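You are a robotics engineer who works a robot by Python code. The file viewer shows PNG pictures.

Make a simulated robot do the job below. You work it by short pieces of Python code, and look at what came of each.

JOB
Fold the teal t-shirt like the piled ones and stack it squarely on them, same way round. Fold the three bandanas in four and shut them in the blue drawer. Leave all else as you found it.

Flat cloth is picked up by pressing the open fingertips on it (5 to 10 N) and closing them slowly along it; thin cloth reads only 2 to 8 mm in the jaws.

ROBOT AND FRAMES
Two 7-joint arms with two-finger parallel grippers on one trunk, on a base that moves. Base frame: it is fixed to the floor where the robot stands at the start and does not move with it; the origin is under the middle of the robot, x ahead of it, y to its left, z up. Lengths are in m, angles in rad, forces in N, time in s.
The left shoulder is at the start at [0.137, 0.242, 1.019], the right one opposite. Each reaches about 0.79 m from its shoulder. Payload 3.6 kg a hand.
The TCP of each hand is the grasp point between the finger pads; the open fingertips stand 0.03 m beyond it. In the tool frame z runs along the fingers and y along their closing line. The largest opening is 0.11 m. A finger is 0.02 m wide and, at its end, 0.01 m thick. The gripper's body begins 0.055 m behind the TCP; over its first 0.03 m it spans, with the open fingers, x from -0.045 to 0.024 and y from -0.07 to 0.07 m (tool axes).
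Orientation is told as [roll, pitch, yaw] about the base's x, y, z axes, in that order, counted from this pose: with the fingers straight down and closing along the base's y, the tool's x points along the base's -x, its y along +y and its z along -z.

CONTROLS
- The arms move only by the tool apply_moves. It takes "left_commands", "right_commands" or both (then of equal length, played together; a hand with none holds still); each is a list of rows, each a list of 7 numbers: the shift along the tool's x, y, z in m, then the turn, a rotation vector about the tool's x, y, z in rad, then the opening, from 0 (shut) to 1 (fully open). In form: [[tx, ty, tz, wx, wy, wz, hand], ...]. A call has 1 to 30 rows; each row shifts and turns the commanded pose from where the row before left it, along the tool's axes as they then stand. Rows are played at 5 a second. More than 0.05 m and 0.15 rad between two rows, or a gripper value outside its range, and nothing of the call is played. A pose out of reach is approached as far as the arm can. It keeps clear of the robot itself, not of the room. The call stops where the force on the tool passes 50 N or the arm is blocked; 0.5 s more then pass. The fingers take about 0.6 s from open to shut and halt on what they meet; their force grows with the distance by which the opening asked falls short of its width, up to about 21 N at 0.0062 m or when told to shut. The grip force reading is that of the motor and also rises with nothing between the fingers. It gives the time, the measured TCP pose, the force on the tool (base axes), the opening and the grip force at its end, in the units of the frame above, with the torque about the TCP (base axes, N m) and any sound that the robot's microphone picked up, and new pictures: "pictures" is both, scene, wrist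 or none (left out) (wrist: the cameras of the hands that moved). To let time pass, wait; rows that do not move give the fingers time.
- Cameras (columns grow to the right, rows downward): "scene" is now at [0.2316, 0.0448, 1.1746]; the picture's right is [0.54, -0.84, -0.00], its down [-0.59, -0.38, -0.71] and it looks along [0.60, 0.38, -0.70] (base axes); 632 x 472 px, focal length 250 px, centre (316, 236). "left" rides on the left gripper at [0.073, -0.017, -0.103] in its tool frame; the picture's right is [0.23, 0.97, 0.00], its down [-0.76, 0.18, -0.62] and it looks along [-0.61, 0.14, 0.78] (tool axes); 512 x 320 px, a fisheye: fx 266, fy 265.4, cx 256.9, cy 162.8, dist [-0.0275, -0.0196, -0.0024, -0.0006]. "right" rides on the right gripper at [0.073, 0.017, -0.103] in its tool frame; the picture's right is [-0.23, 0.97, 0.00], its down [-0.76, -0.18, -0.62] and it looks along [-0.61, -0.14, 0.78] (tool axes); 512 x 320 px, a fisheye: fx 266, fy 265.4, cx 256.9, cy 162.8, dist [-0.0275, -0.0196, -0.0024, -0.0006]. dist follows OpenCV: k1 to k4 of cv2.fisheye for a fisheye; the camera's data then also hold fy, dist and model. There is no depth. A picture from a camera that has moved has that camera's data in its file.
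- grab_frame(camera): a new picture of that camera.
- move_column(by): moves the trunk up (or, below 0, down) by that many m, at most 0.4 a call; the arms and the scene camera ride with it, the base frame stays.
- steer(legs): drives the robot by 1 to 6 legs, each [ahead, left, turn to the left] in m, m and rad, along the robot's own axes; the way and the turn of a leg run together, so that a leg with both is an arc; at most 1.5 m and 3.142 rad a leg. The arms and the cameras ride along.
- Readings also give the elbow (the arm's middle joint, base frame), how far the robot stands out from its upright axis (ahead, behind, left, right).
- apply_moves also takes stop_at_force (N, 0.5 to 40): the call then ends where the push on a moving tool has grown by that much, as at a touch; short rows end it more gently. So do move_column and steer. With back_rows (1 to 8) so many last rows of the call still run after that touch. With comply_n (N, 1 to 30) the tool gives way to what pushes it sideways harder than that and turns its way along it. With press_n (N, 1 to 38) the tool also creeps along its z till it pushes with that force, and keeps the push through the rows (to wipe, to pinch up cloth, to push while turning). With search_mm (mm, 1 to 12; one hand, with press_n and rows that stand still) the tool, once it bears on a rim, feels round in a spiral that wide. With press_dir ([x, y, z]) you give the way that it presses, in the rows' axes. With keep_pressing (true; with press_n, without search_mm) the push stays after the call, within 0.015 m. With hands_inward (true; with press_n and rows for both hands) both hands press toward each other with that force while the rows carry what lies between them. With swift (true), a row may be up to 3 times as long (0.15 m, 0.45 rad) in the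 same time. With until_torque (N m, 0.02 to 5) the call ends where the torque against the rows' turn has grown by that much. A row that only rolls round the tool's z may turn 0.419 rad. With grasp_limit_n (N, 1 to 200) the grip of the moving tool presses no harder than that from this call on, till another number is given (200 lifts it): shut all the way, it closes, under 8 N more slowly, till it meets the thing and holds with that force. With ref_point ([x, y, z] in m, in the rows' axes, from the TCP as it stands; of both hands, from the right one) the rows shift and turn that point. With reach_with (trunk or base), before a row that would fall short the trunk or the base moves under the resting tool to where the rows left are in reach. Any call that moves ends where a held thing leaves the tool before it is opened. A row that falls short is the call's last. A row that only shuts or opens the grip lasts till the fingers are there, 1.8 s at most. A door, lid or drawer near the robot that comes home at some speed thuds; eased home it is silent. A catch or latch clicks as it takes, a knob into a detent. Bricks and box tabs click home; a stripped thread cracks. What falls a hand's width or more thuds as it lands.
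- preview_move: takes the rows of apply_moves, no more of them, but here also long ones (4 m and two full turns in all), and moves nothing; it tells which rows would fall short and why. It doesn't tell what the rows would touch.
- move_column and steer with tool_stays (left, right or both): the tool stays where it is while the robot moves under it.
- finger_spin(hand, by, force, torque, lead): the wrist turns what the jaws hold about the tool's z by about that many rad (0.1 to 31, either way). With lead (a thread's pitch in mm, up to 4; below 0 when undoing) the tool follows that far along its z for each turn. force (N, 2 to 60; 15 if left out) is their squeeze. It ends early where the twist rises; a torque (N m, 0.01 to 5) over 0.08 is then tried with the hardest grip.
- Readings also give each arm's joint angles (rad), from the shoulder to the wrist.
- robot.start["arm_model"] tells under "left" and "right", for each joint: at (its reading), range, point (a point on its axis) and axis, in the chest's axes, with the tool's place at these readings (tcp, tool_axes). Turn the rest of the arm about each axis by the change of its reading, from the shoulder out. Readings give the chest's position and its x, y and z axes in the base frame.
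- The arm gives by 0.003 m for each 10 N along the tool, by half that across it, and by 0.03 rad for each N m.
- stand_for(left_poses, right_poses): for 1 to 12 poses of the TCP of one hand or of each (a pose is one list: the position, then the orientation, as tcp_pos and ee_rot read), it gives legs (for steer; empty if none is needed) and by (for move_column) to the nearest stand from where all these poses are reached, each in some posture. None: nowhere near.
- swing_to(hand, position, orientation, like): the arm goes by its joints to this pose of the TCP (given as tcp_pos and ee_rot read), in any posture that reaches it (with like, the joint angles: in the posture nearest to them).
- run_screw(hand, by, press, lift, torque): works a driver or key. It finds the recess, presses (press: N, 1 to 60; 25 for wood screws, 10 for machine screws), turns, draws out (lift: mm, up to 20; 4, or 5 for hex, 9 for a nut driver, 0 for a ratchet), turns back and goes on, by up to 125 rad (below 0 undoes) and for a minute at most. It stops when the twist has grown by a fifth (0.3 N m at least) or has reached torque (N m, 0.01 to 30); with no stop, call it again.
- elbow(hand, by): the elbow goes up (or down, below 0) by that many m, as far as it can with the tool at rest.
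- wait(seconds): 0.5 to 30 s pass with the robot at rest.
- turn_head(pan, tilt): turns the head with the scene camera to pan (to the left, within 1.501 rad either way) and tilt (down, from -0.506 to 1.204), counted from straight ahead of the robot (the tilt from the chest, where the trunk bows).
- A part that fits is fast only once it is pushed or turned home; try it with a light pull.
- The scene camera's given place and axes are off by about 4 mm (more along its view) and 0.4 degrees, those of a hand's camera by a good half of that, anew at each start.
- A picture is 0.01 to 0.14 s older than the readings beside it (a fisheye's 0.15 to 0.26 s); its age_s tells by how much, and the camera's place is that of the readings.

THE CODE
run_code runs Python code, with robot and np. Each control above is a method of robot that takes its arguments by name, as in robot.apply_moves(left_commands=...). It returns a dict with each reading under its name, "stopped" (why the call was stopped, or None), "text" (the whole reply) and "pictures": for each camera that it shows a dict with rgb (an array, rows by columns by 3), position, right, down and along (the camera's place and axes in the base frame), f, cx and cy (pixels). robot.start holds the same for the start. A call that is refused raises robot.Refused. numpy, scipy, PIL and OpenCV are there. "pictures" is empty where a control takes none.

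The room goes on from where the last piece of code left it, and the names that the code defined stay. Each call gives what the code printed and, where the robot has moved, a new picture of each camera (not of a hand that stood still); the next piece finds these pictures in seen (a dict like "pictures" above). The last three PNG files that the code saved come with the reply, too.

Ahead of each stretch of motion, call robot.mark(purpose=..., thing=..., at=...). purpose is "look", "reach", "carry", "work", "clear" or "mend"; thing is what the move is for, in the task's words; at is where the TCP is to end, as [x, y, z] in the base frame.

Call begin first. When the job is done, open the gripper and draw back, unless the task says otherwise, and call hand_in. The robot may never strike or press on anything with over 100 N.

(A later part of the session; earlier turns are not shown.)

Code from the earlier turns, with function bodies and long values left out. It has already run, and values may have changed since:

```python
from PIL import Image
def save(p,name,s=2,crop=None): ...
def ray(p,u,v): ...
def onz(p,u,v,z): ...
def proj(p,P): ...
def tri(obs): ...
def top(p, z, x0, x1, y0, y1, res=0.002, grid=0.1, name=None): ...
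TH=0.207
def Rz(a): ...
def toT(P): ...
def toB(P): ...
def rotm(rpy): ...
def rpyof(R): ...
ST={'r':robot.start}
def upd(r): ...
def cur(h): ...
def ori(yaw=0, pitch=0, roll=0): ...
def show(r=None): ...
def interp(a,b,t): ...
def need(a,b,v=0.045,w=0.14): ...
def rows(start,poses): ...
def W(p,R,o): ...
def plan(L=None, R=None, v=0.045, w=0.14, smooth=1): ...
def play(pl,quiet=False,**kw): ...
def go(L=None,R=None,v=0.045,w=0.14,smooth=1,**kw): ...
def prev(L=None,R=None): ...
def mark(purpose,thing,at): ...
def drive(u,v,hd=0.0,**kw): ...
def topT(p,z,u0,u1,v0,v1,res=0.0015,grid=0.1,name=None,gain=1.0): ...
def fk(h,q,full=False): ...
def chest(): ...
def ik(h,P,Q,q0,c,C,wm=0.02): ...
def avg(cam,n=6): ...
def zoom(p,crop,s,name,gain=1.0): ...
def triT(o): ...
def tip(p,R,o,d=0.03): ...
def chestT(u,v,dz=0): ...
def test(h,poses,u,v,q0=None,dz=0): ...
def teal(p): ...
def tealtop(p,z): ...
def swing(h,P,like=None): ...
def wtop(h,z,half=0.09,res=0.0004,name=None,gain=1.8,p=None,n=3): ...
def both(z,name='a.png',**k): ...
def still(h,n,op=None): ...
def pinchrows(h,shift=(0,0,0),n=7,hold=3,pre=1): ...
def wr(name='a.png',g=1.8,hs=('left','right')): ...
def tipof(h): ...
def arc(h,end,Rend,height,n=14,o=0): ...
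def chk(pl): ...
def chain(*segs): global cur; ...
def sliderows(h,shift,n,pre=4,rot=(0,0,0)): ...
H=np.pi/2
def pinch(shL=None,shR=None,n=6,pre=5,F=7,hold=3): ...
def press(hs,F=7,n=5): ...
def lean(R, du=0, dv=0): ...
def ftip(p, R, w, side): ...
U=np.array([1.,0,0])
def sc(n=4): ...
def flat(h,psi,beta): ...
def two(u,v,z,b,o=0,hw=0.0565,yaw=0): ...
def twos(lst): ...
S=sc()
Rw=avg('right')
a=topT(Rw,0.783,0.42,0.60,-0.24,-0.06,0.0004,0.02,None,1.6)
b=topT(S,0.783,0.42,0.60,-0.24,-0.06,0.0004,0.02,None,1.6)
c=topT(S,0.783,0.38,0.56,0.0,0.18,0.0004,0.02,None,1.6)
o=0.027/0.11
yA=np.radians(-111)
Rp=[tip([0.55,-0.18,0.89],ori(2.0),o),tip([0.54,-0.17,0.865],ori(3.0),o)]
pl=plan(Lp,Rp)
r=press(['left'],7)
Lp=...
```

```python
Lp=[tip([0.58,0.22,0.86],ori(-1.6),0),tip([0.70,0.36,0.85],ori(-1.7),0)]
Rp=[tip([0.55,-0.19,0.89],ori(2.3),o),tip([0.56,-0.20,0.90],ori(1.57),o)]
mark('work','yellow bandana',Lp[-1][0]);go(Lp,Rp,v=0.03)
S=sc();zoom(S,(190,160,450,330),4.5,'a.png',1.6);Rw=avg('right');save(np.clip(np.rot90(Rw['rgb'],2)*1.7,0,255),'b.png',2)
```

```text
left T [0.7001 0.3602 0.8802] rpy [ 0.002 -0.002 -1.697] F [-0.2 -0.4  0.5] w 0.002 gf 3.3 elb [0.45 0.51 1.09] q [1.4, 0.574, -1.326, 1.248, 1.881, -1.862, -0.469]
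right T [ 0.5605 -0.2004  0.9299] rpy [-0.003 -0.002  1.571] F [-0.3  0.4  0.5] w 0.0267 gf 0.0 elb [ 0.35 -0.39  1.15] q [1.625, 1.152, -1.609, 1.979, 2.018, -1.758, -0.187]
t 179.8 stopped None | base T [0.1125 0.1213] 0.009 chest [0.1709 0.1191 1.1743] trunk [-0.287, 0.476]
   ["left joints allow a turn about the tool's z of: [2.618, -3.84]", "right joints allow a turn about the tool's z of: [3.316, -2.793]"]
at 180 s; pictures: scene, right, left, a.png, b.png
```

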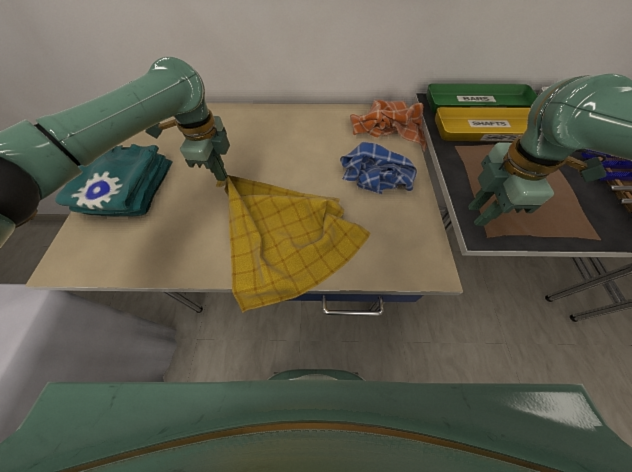

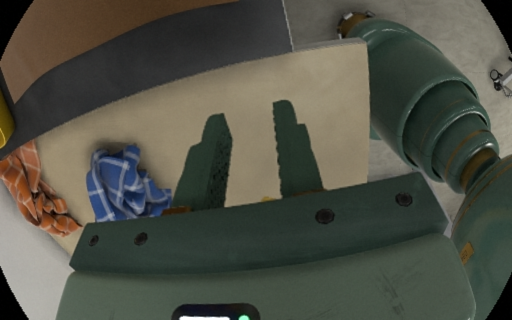

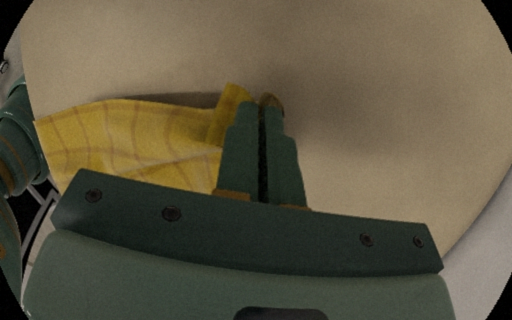

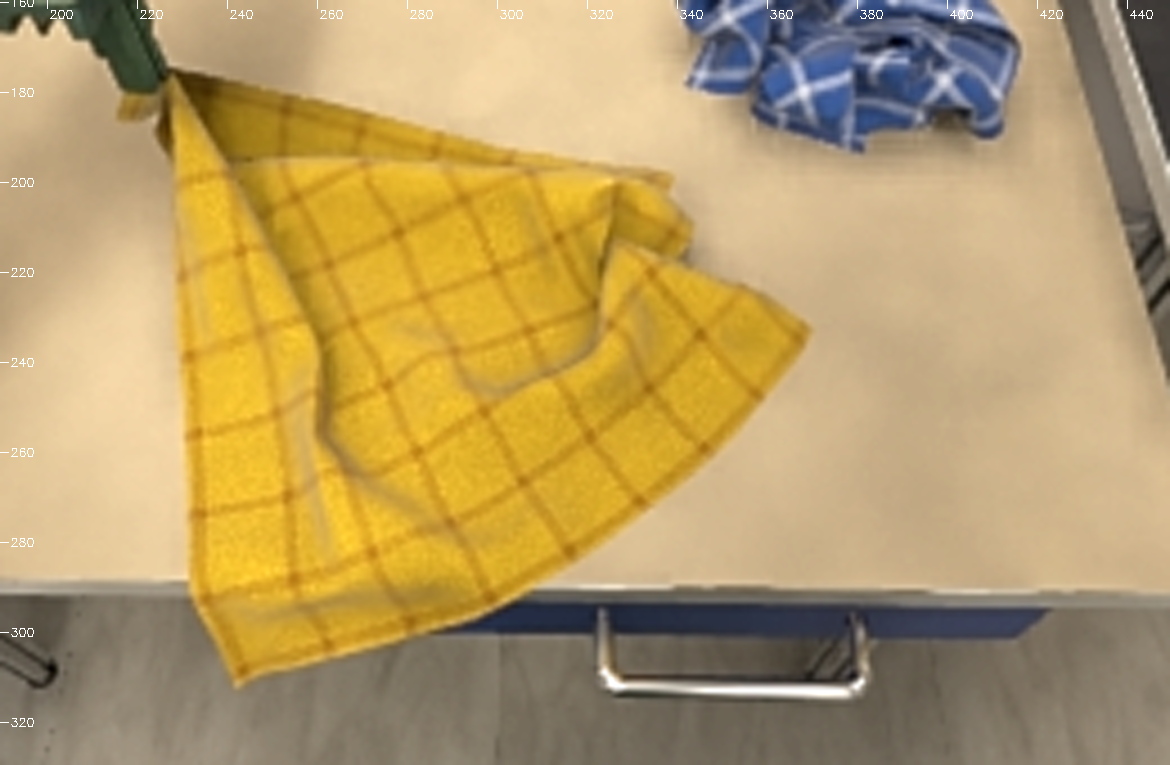

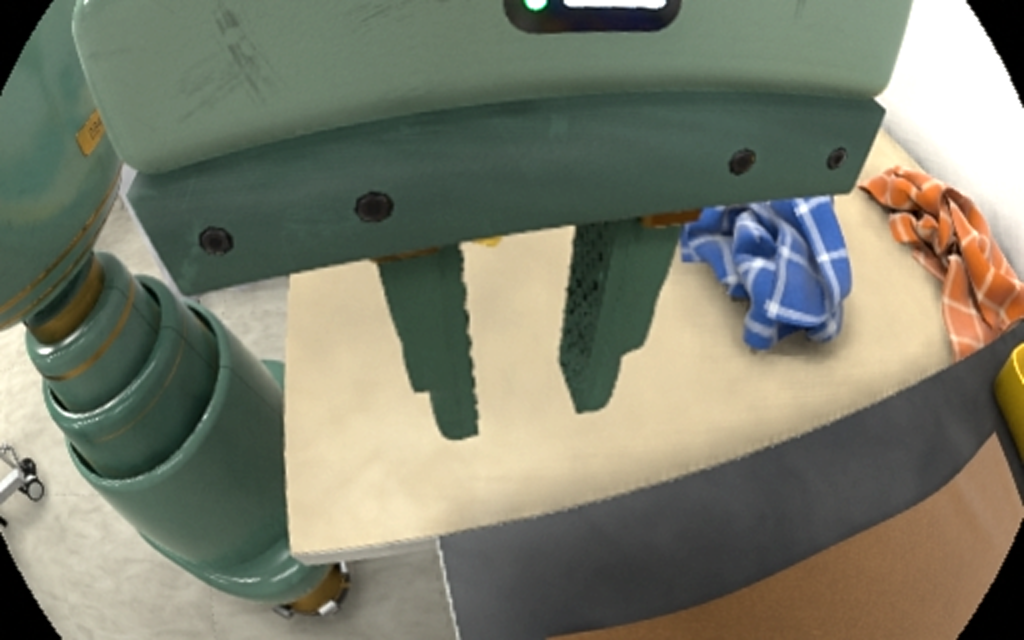

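```python
print([toT(onz(S,*p,0.782)).round(3) for p in((338,199),(369,232),(242,311))])
D=toT(onz(S,338,199,0.782))
Rp=[tip([0.63,-0.06,0.88],ori(H),o),tip([D[0]-0.015,D[1]+0.02,0.835],ori(H),o)]
pl=plan(None,Rp)
if chk(pl):
    mark('reach','yellow bandana',Rp[-1][0]);play(pl)
    Rw=avg('right');save(np.clip(np.rot90(Rw['rgb'][:220,100:420],2)*1.7,0,255),'a.png',3.5);wtop('right',0.783,res=0.0003,name='b.png',gain=1.7,p=Rw)
```

```text
[array([0.692, 0.065, 0.782]), array([ 0.589, -0.009,  0.782]), array([0.391, 0.278, 0.782])]
every row is in reach
left T [0.6999 0.36   0.8801] rpy [ 0.003  0.    -1.697] F [-0.4 -0.2  0. ] w 0.002 gf 3.2 elb [0.45 0.51 1.09] q [1.4, 0.574, -1.328, 1.251, 1.88, -1.862, -0.466]
right T [0.6757 0.0855 0.8641] rpy [0.003 0.005 1.573] F [0.2 0.2 0.2] w 0.0267 gf 0.1 elb [ 0.5  -0.14  1.11] q [1.532, 0.147, -1.641, 1.122, 1.946, -1.684, -0.061]
t 182.6 stopped None | base T [0.1125 0.1213] 0.009 chest [0.1711 0.1192 1.1741] trunk [-0.287, 0.476]
   ["right joints allow a turn about the tool's z of: [3.491, -2.967]"]
at 183 s; pictures: scene, right, a.png, b.png
```

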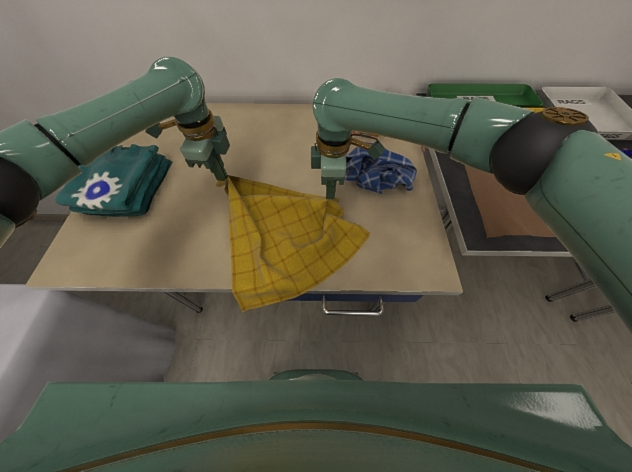

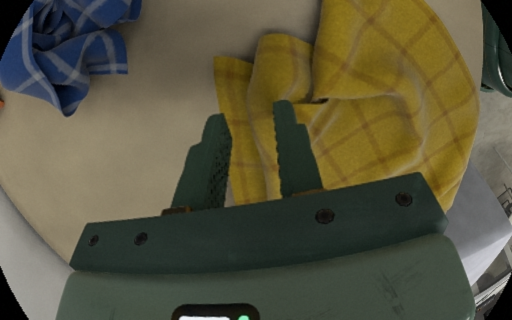

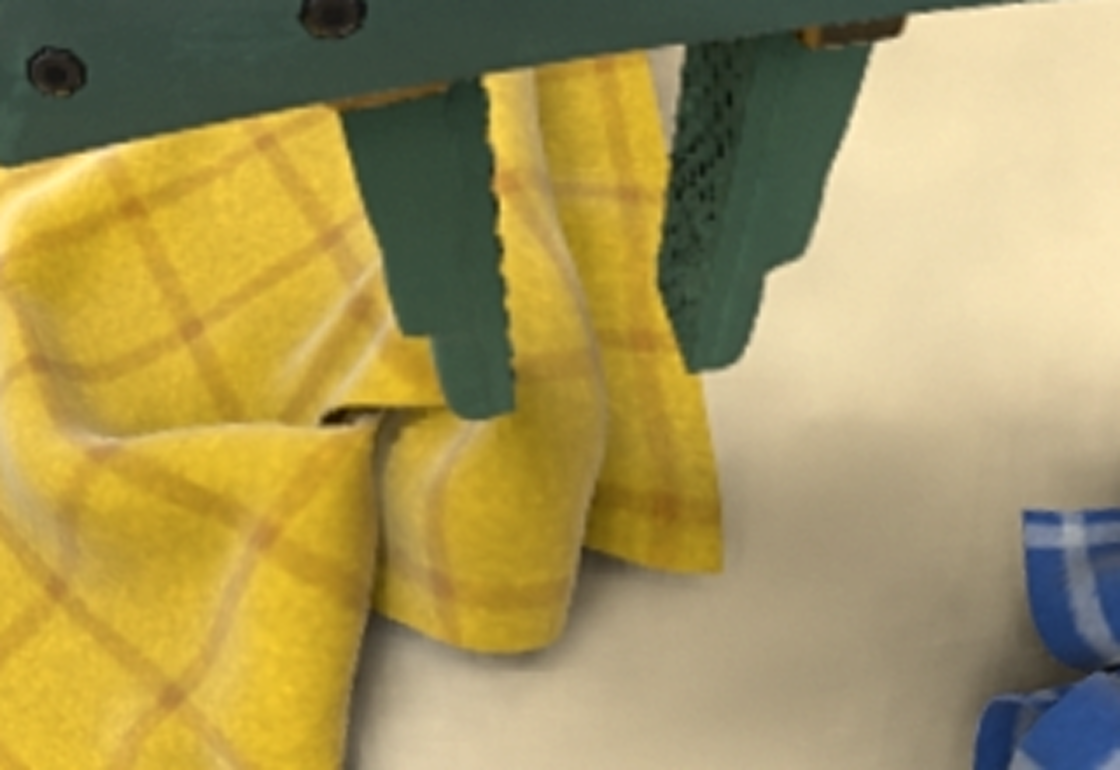

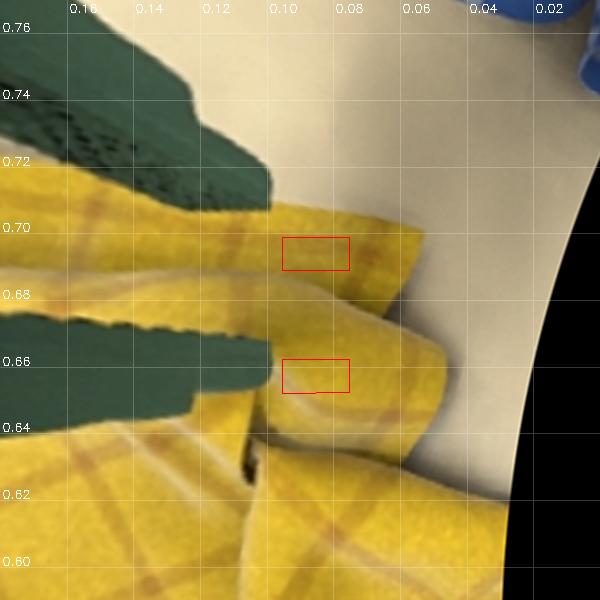

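```python
RD=ori(H+0.1)
Rp=[ftip([0.704,0.076,0.80],RD,0.006,U),ftip([0.703,0.076,0.784],RD,0.006,U)]
Ro=[ftip([0.703,0.076,0.7835],RD,0.026,U)]
pl=chain((None,Rp,0.015),(None,Ro,0.003));play(pl,quiet=True)
r=press(['right'],6.5,4)
mark('work','yellow bandana',cur('right')[0])
if r['right_force'][2]>4:
    pinch(None,(-0.008,0,0),n=5,pre=0,F=6.5)
    a=tipof('right');go(None,[tip(a+[0.003,-0.005,0.05],RD,0)],v=0.025);wr()
```

```text
{'right': (array([0.6859, 0.0744, 0.781 ]), 8.2)}
left T [0.6998 0.3603 0.8807] rpy [ 0.003  0.    -1.697] F [-0.4 -0.4  0. ] w 0.002 gf 3.1 elb [0.45 0.51 1.09] q [1.401, 0.574, -1.328, 1.251, 1.881, -1.862, -0.466]
right T [0.6789 0.0749 0.811 ] rpy [-0.002  0.     1.667] F [1.4 0.3 5.9] w 0.002 gf 3.7 elb [ 0.49 -0.13  1.07] q [1.422, 0.134, -1.625, 1.03, 1.824, -1.592, -0.258]
t 188.3 stopped None | base T [0.1125 0.1213] 0.009 chest [0.1708 0.1193 1.1742] trunk [-0.287, 0.476]
   ["right joints allow a turn about the tool's z of: [3.316, -2.618]"]
left T [0.7    0.3603 0.8806] rpy [ 0.003  0.    -1.697] F [-0.2 -0.4  0. ] w 0.002 gf 3.2 elb [0.45 0.51 1.09] q [1.401, 0.574, -1.328, 1.251, 1.881, -1.864, -0.466]
right T [0.6808 0.0685 0.8576] rpy [ 0.    -0.002  1.676] F [-0.1  0.2  0.2] w 0.0018 gf 3.4 elb [ 0.5  -0.15  1.1 ] q [1.501, 0.188, -1.6, 1.129, 1.909, -1.689, -0.194]
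t 189.5 stopped None | base T [0.1125 0.1213] 0.009 chest [0.1712 0.1193 1.1741] trunk [-0.287, 0.476]
   ["right joints allow a turn about the tool's z of: [3.491, -2.793]"]
at 190 s; pictures: scene, right, a.png
```

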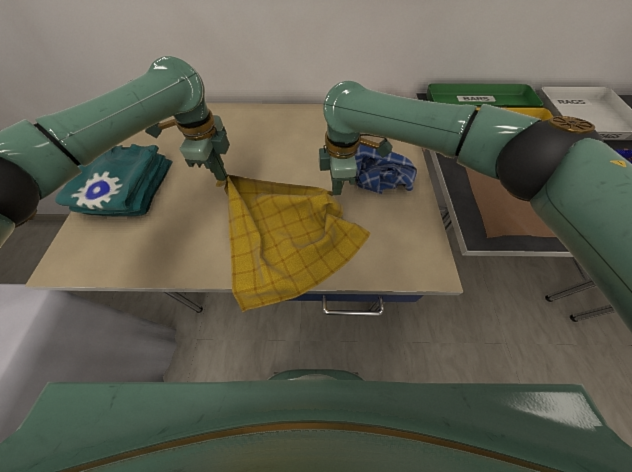

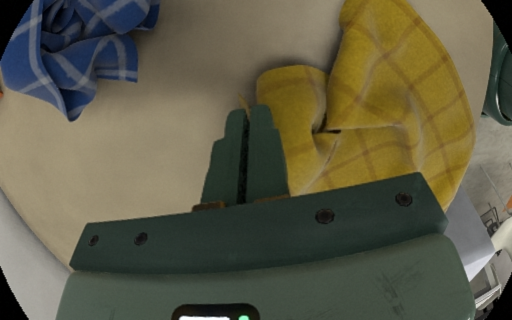

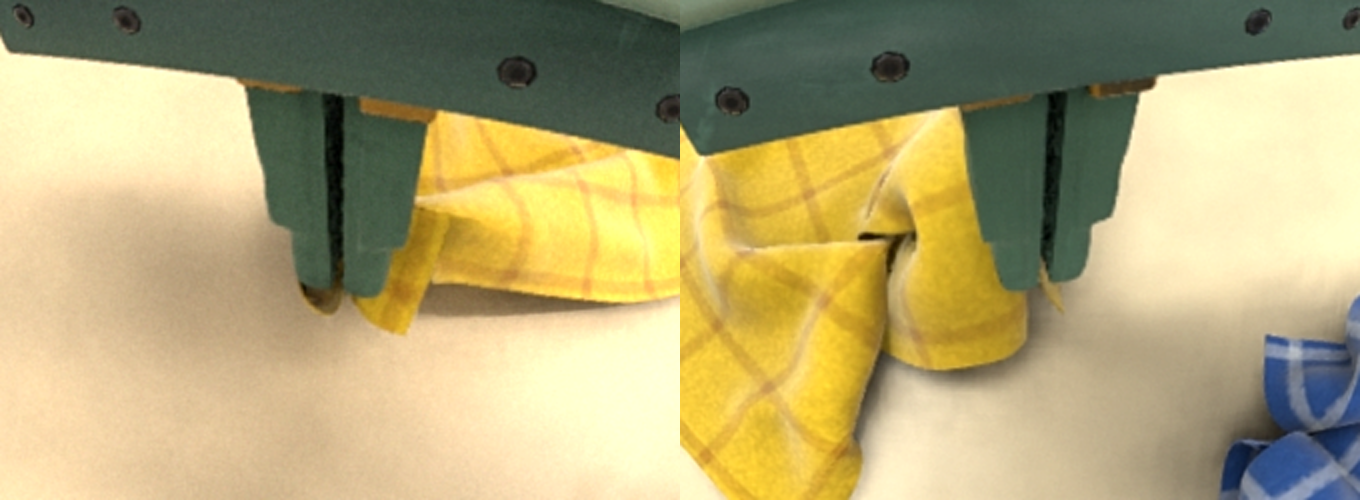

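```python
def hold2(u,v,z,hw,du,yl=-np.pi,yr=H,o=0):
    return tip([u,v+hw,z],lean(ori(yl),du),o),tip([u,v-hw,z],lean(ori(yr),du),o)
for ztop,du in((1.17,0.7),(1.17,0.9),(1.16,0.5)):
    a=hold2(0.69,0.20,0.97,0.146,0.25,-2.4);b=hold2(0.68,0.14,1.09,0.147,0.55*du/0.7,-2.9);c=hold2(0.68,0.125,ztop,0.147,du)
    pl=plan([a[0],b[0],c[0]],[a[1],b[1],c[1]],v=0.04)
    if chk(pl):
        mark('work','yellow bandana',c[0][0]);play(pl)
        S=sc();save(np.clip(S['rgb']*1.4,0,255),'b.png',2);break
```

```text
every row is in reach
left T [0.6609 0.2706 1.1928] rpy [ 0.     0.696 -3.141] F [-0.1 -0.6 -0.4] w 0.002 gf 3.2 elb [0.46 0.52 1.22] q [1.85, 0.604, -1.157, 1.892, 1.915, -2.192, -1.229]
right T [ 0.6607 -0.0211  1.1931] rpy [-0.693 -0.     1.571] F [ 0.2  0.3 -0.2] w 0.0018 gf 3.4 elb [ 0.44 -0.28  1.27] q [2.107, 0.648, -1.475, 1.895, 1.908, -1.899, 0.283]
t 193.3 stopped None | base T [0.1125 0.1213] 0.009 chest [0.1711 0.1191 1.1741] trunk [-0.287, 0.476]
   ["left joints allow a turn about the tool's z of: [2.094, -4.363]", "right joints allow a turn about the tool's z of: [2.793, -3.665]"]
at 195 s; pictures: scene, right, left, b.png
```

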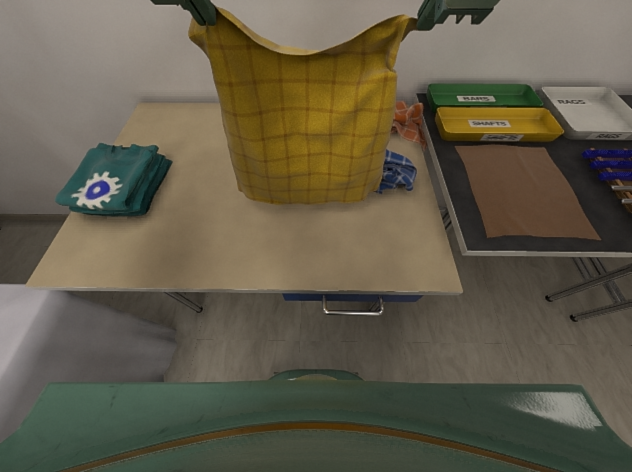

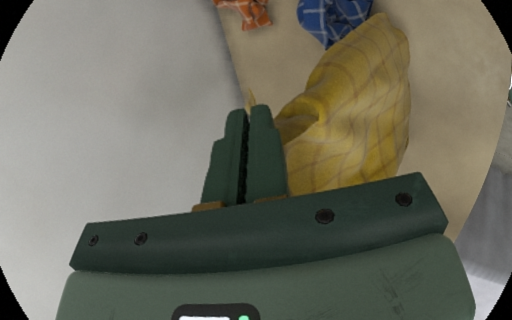

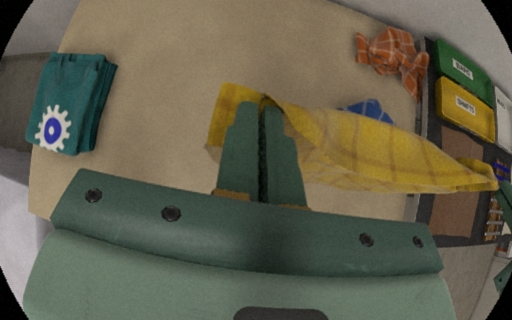

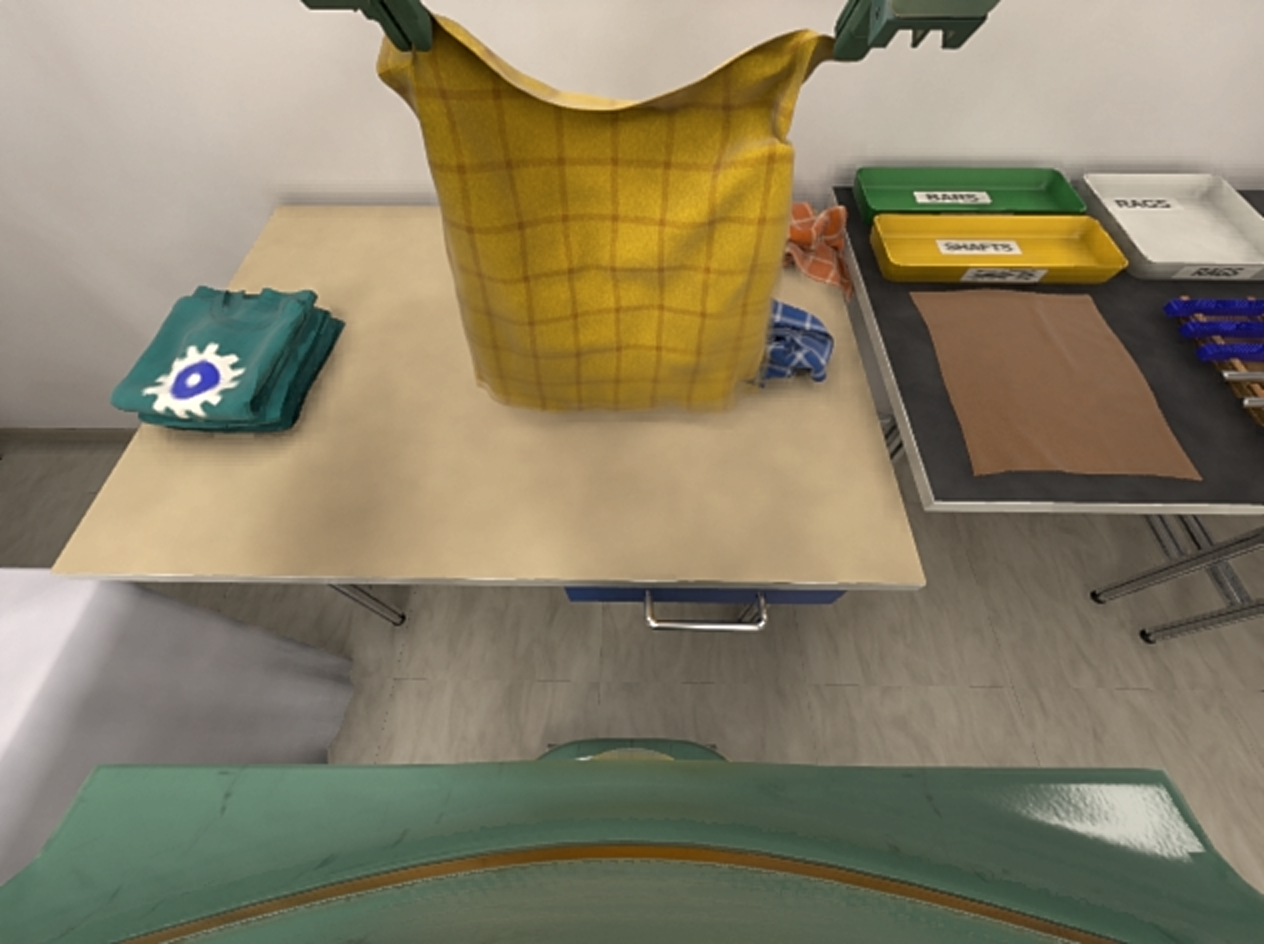

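```python
c=hold2(0.68,0.125,1.18,0.158,0.7);go([c[0]],[c[1]],v=0.02,quiet=True)
mark('carry','yellow bandana',[0.81,0.45,1.2])
def drive2(pts,**kw):
    b=ST['r']['robot x, y, heading'];p=toT([b[0],b[1],0]);legs=[];hd=b[2]-TH
    for i,(u,v) in enumerate(pts):
        d=np.array([u,v,0])-p;dh=-hd if i==0 else 0
        l=Rz(-(hd+dh/2))@d;legs.append([float(l[0]),float(l[1]),float(dh)]);p=np.array([u,v,0]);hd=0
    r=upd(robot.steer(legs=legs,**kw));show();return r
drive2([(0.135,0.275),(0.26,0.295)])
upd(robot.wait(seconds=1.0))
S=sc();save(np.clip(S['rgb']*1.4,0,255),'b.png',2);wr()
```

```text
left T [0.8097 0.4498 1.2033] rpy [-0.005   0.704   3.1282] F [-0.4 -1.1 -0.1] w 0.002 gf 3.5 elb [0.6  0.69 1.22] q [1.864, 0.632, -1.143, 1.89, 1.934, -2.199, -1.257]
right T [0.806  0.1331 1.2037] rpy [-0.701  0.     1.561] F [0.2 0.4 0.1] w 0.0018 gf 3.9 elb [ 0.58 -0.12  1.27] q [2.119, 0.679, -1.463, 1.897, 1.923, -1.906, 0.255]
t 199.1 stopped None | base T [0.2603 0.2946] -0.003 chest [0.3186 0.291  1.1742] trunk [-0.287, 0.476]
at 201 s; pictures: scene, right, left, b.png, a.png
```

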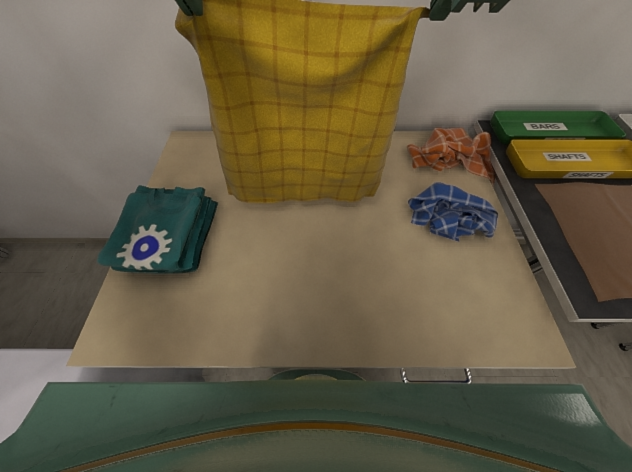

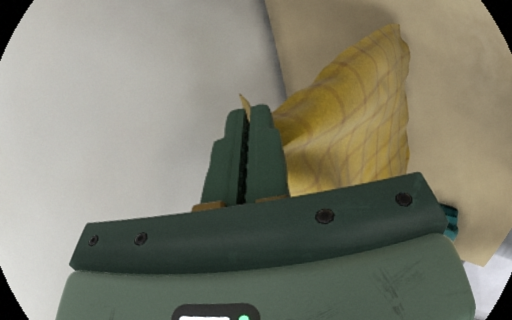

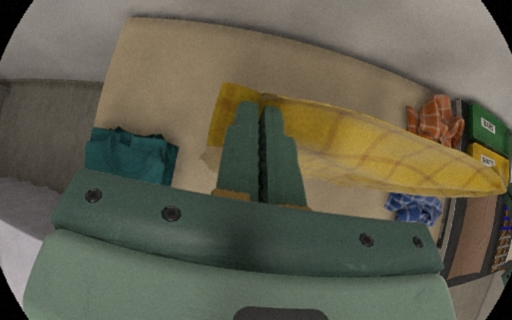

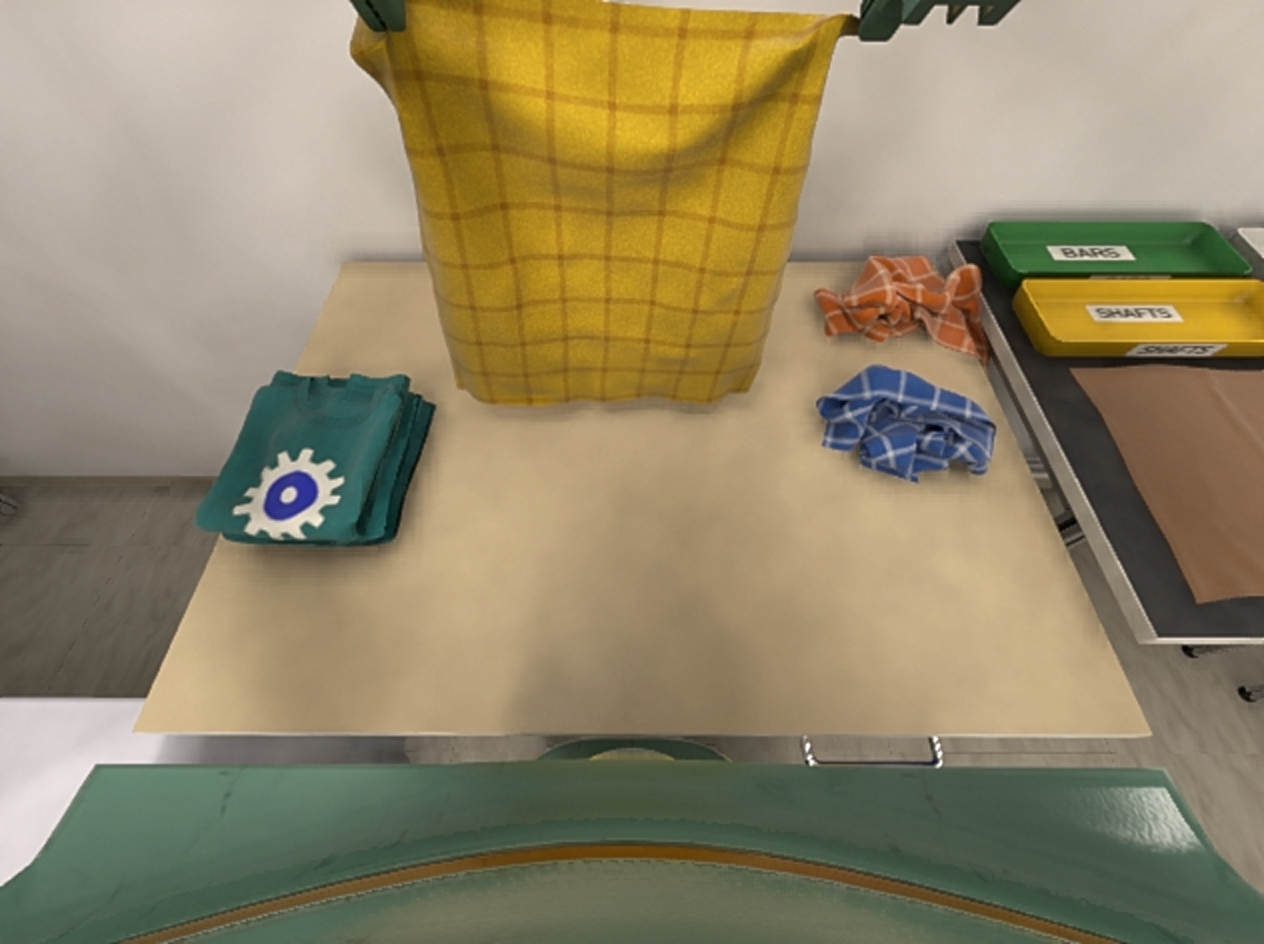

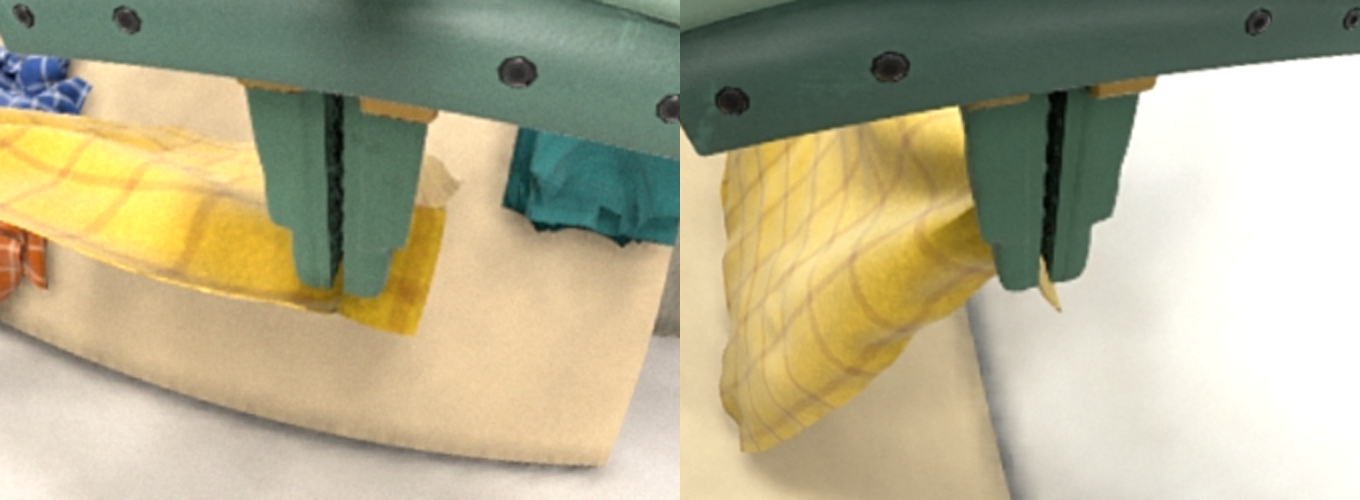

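```python
Rw=avg('right');print(triT([(S,375,196),(Rw,399,24)]),tipof('left'),tipof('right'))
for z in(0.79,0.80,0.81): print(z,[toT(onz(S,*p,z)).round(3) for p in((229,194),(245,202),(300,199),(355,201),(375,196))])
```

```text
(array([0.8217, 0.1427, 0.8192]), [0.0025, 0.0025]) [0.83   0.4498 1.1801] [0.8261 0.1329 1.18  ]
0.79 [array([0.85 , 0.526, 0.79 ]), array([0.823, 0.479, 0.79 ]), array([0.833, 0.334, 0.79 ]), array([0.826, 0.187, 0.79 ]), array([0.843, 0.132, 0.79 ])]
0.8 [array([0.842, 0.521, 0.8  ]), array([0.815, 0.475, 0.8  ]), array([0.825, 0.333, 0.8  ]), array([0.819, 0.189, 0.8  ]), array([0.835, 0.135, 0.8  ])]
0.81 [array([0.834, 0.517, 0.81 ]), array([0.808, 0.472, 0.81 ]), array([0.817, 0.332, 0.81 ]), array([0.811, 0.191, 0.81 ]), array([0.827, 0.138, 0.81 ])]
at 201 s; pictures: none, as the robot has not moved
```

```python
vc=0.272;hw=0.157
wp=[hold2(0.90,vc,1.175,hw,0.7),hold2(0.885,vc,1.145,hw,0.65),hold2(0.76,vc,1.04,hw,0.3),hold2(0.635,vc,0.945,hw,-0.05)]
pl=plan([w[0] for w in wp],[w[1] for w in wp],v=0.026)
if chk(pl):
    mark('work','yellow bandana',wp[-1][0][0]);play(pl)
    S=sc();topT(S,0.782,0.5,1.0,0.0,0.6,0.0006,0.05,'b.png',1.5);wr()
```

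```text
every row is in reach
left T [0.6357 0.4288 0.9752] rpy [ 0.    -0.047 -3.137] F [ 0.1 -0.4  0. ] w 0.002 gf 2.7 elb [0.59 0.71 1.14] q [1.595, 0.707, -1.44, 2.21, 2.251, -2.054, -0.946]
right T [0.6376 0.1154 0.9755] rpy [ 0.049 -0.002  1.568] F [0.2 0.4 0. ] w 0.0018 gf 3.2 elb [ 0.57 -0.16  1.19] q [1.826, 0.833, -1.695, 2.239, 2.203, -1.808, 0.394]
t 205.4 stopped None | base T [0.2603 0.2946] -0.003 chest [0.3193 0.2908 1.1732] trunk [-0.287, 0.476]
   ["left joints allow a turn about the tool's z of: [2.618, -4.712]", "right joints allow a turn about the tool's z of: [3.142, -4.014]"]
at 205 s; pictures: scene, right, left, b.png, a.png
```

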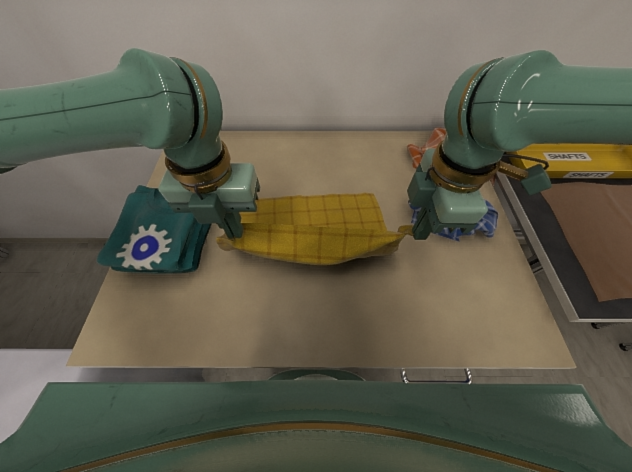

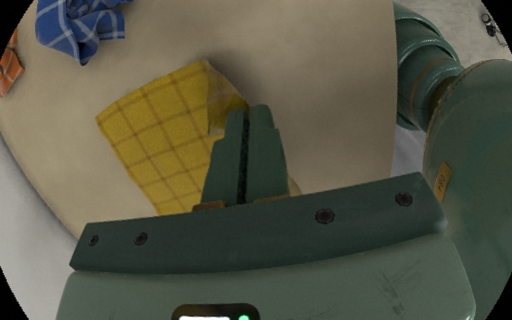

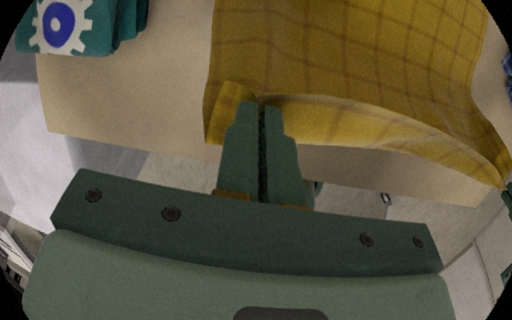

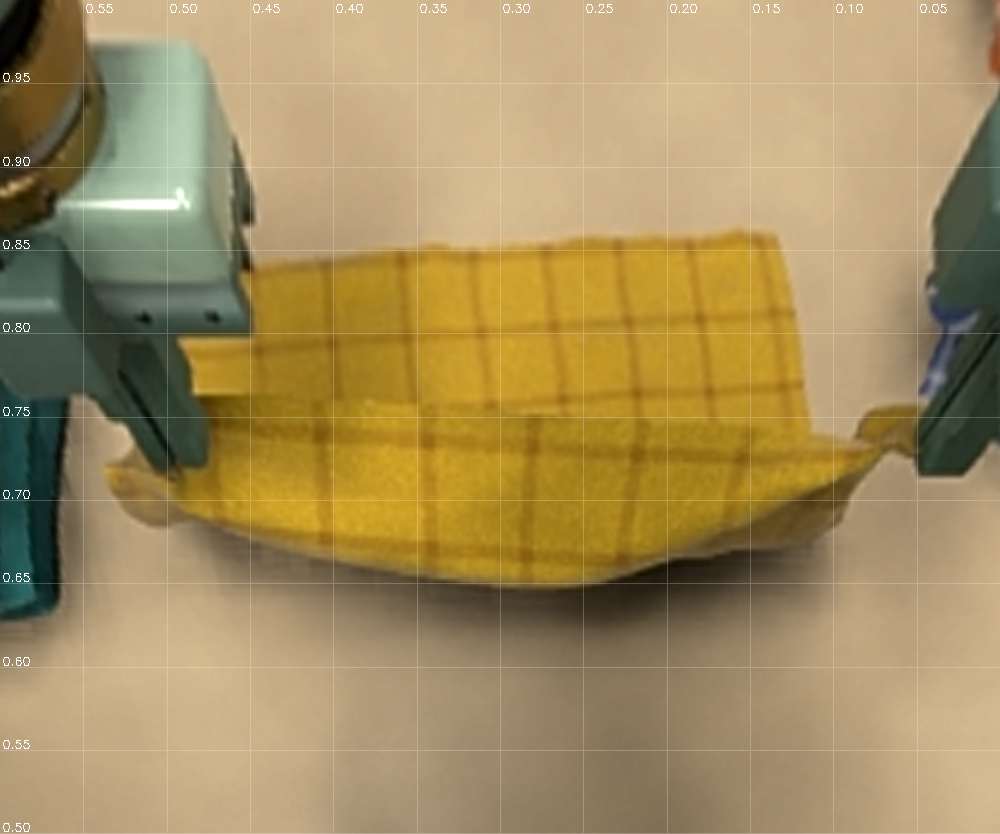

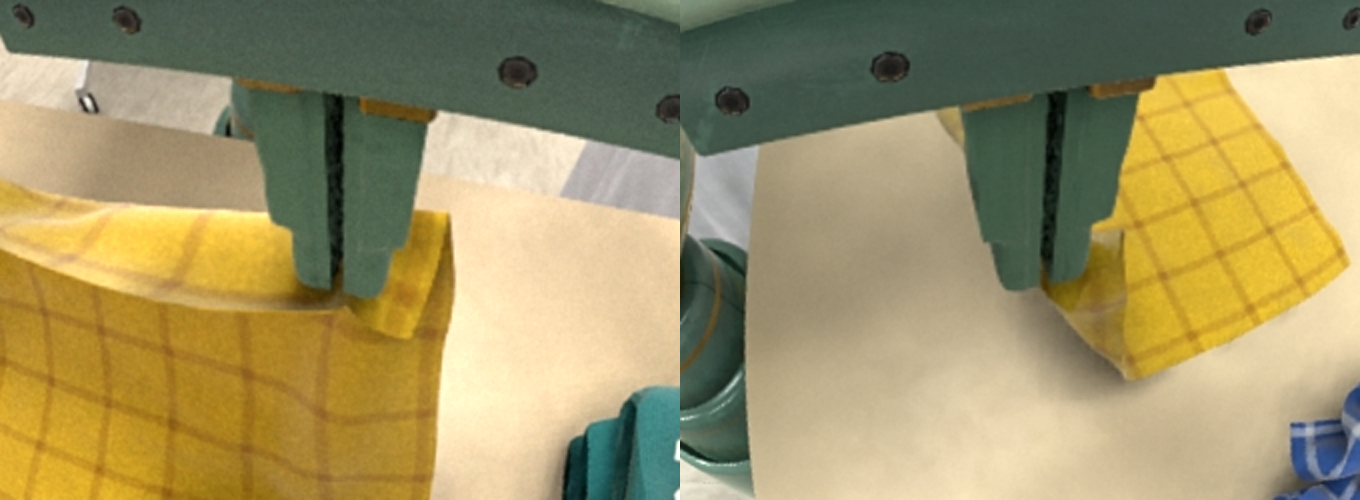

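```python
a=topT(avg('left'),0.782,0.55,0.95,0.05,0.6,0.0009,0.05,None,1.7);b=topT(avg('right'),0.782,0.55,0.95,0.05,0.6,0.0009,0.05,None,1.7)
Image.fromarray(np.hstack([a,b])).save('a.png')
```

```text
at 205 s; pictures: a.png
```

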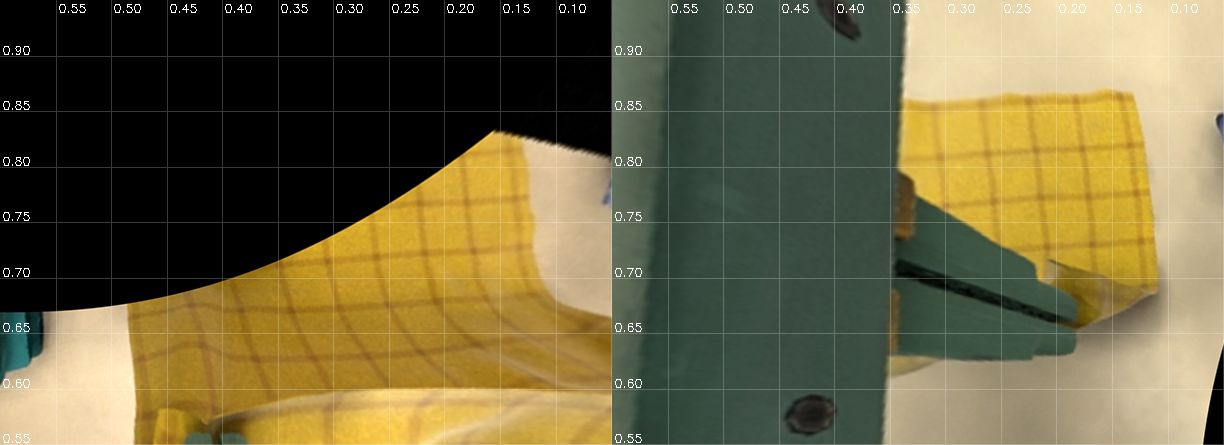

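```python
y=0.078
RL=ori(-np.pi+y);RR=ori(H+y)
Lp=[tip([0.69,0.44,0.94],RL,0),tip([0.765,0.452,0.885],RL,0),tip([0.813,0.459,0.82],RL,0),tip([0.824,0.460,0.788],RL,0)]
Rp=[tip([0.70,0.127,0.94],RR,0),tip([0.778,0.139,0.885],RR,0),tip([0.827,0.147,0.82],RR,0),tip([0.838,0.148,0.788],RR,0)]
pl=plan(Lp,Rp,v=0.022)
if chk(pl):
    mark('work','yellow bandana',Lp[-1][0]);play(pl)
    S=sc();topT(S,0.784,0.55,0.95,0.05,0.6,0.0005,0.05,'b.png',1.5);wr()
```

```text
every row is in reach
left T [0.8246 0.4592 0.8171] rpy [ 0.    -0.009 -3.071] F [-0.5 -0.4  0.3] w 0.002 gf 3.2 elb [0.6  0.64 1.04] q [1.23, 0.44, -1.265, 1.262, 1.702, -1.826, -1.728]
right T [0.8375 0.1483 0.8178] rpy [0.002 0.005 1.654] F [0.2 0.2 0.2] w 0.0018 gf 3.6 elb [ 0.63 -0.03  1.08] q [1.422, 0.361, -1.587, 1.154, 1.829, -1.607, -0.356]
t 208.7 stopped None | base T [0.2603 0.2946] -0.003 chest [0.319  0.2908 1.175 ] trunk [-0.287, 0.476]
   ["left joints allow a turn about the tool's z of: [1.222, -4.712]", "right joints allow a turn about the tool's z of: [3.491, -2.618]"]
at 209 s; pictures: scene, right, left, b.png, a.png
```

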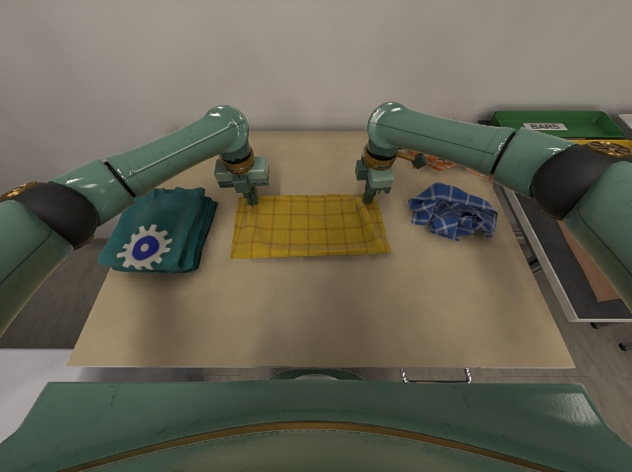

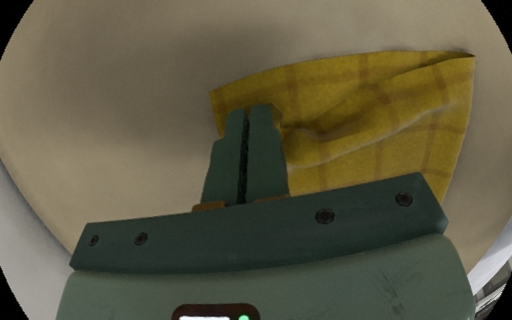

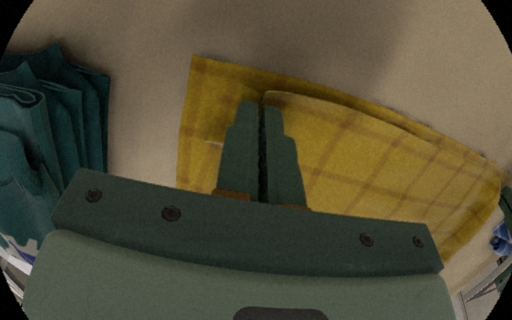

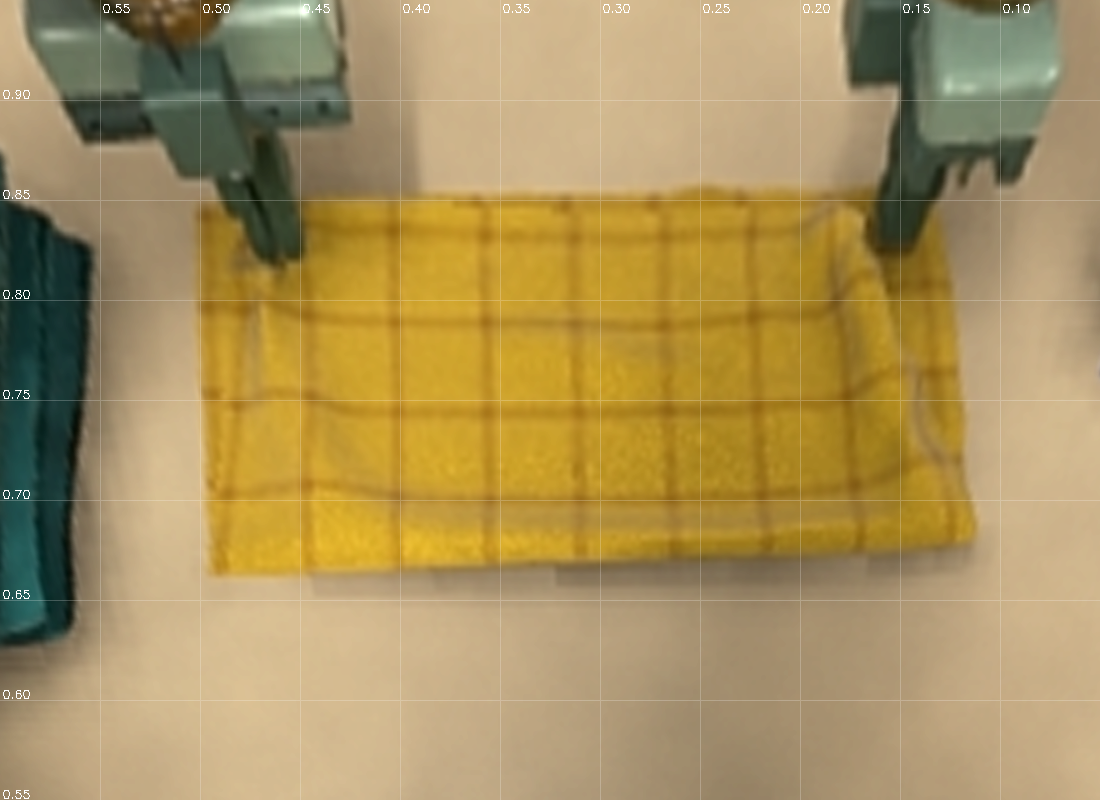

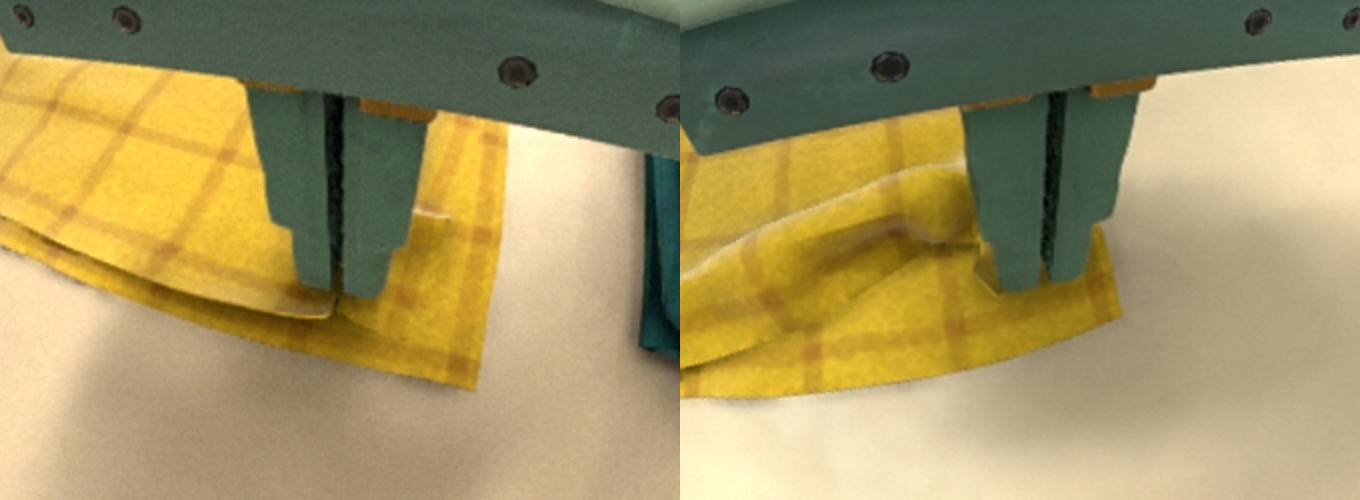

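```python
Rw=avg('right',6);save(np.clip(np.rot90(Rw['rgb'][30:210,180:490],2)*1.9,0,255),'a.png',4);zoom(S,(340,185,400,262),12,'b.png',1.6)
```

```text
at 209 s; pictures: a.png, b.png
```

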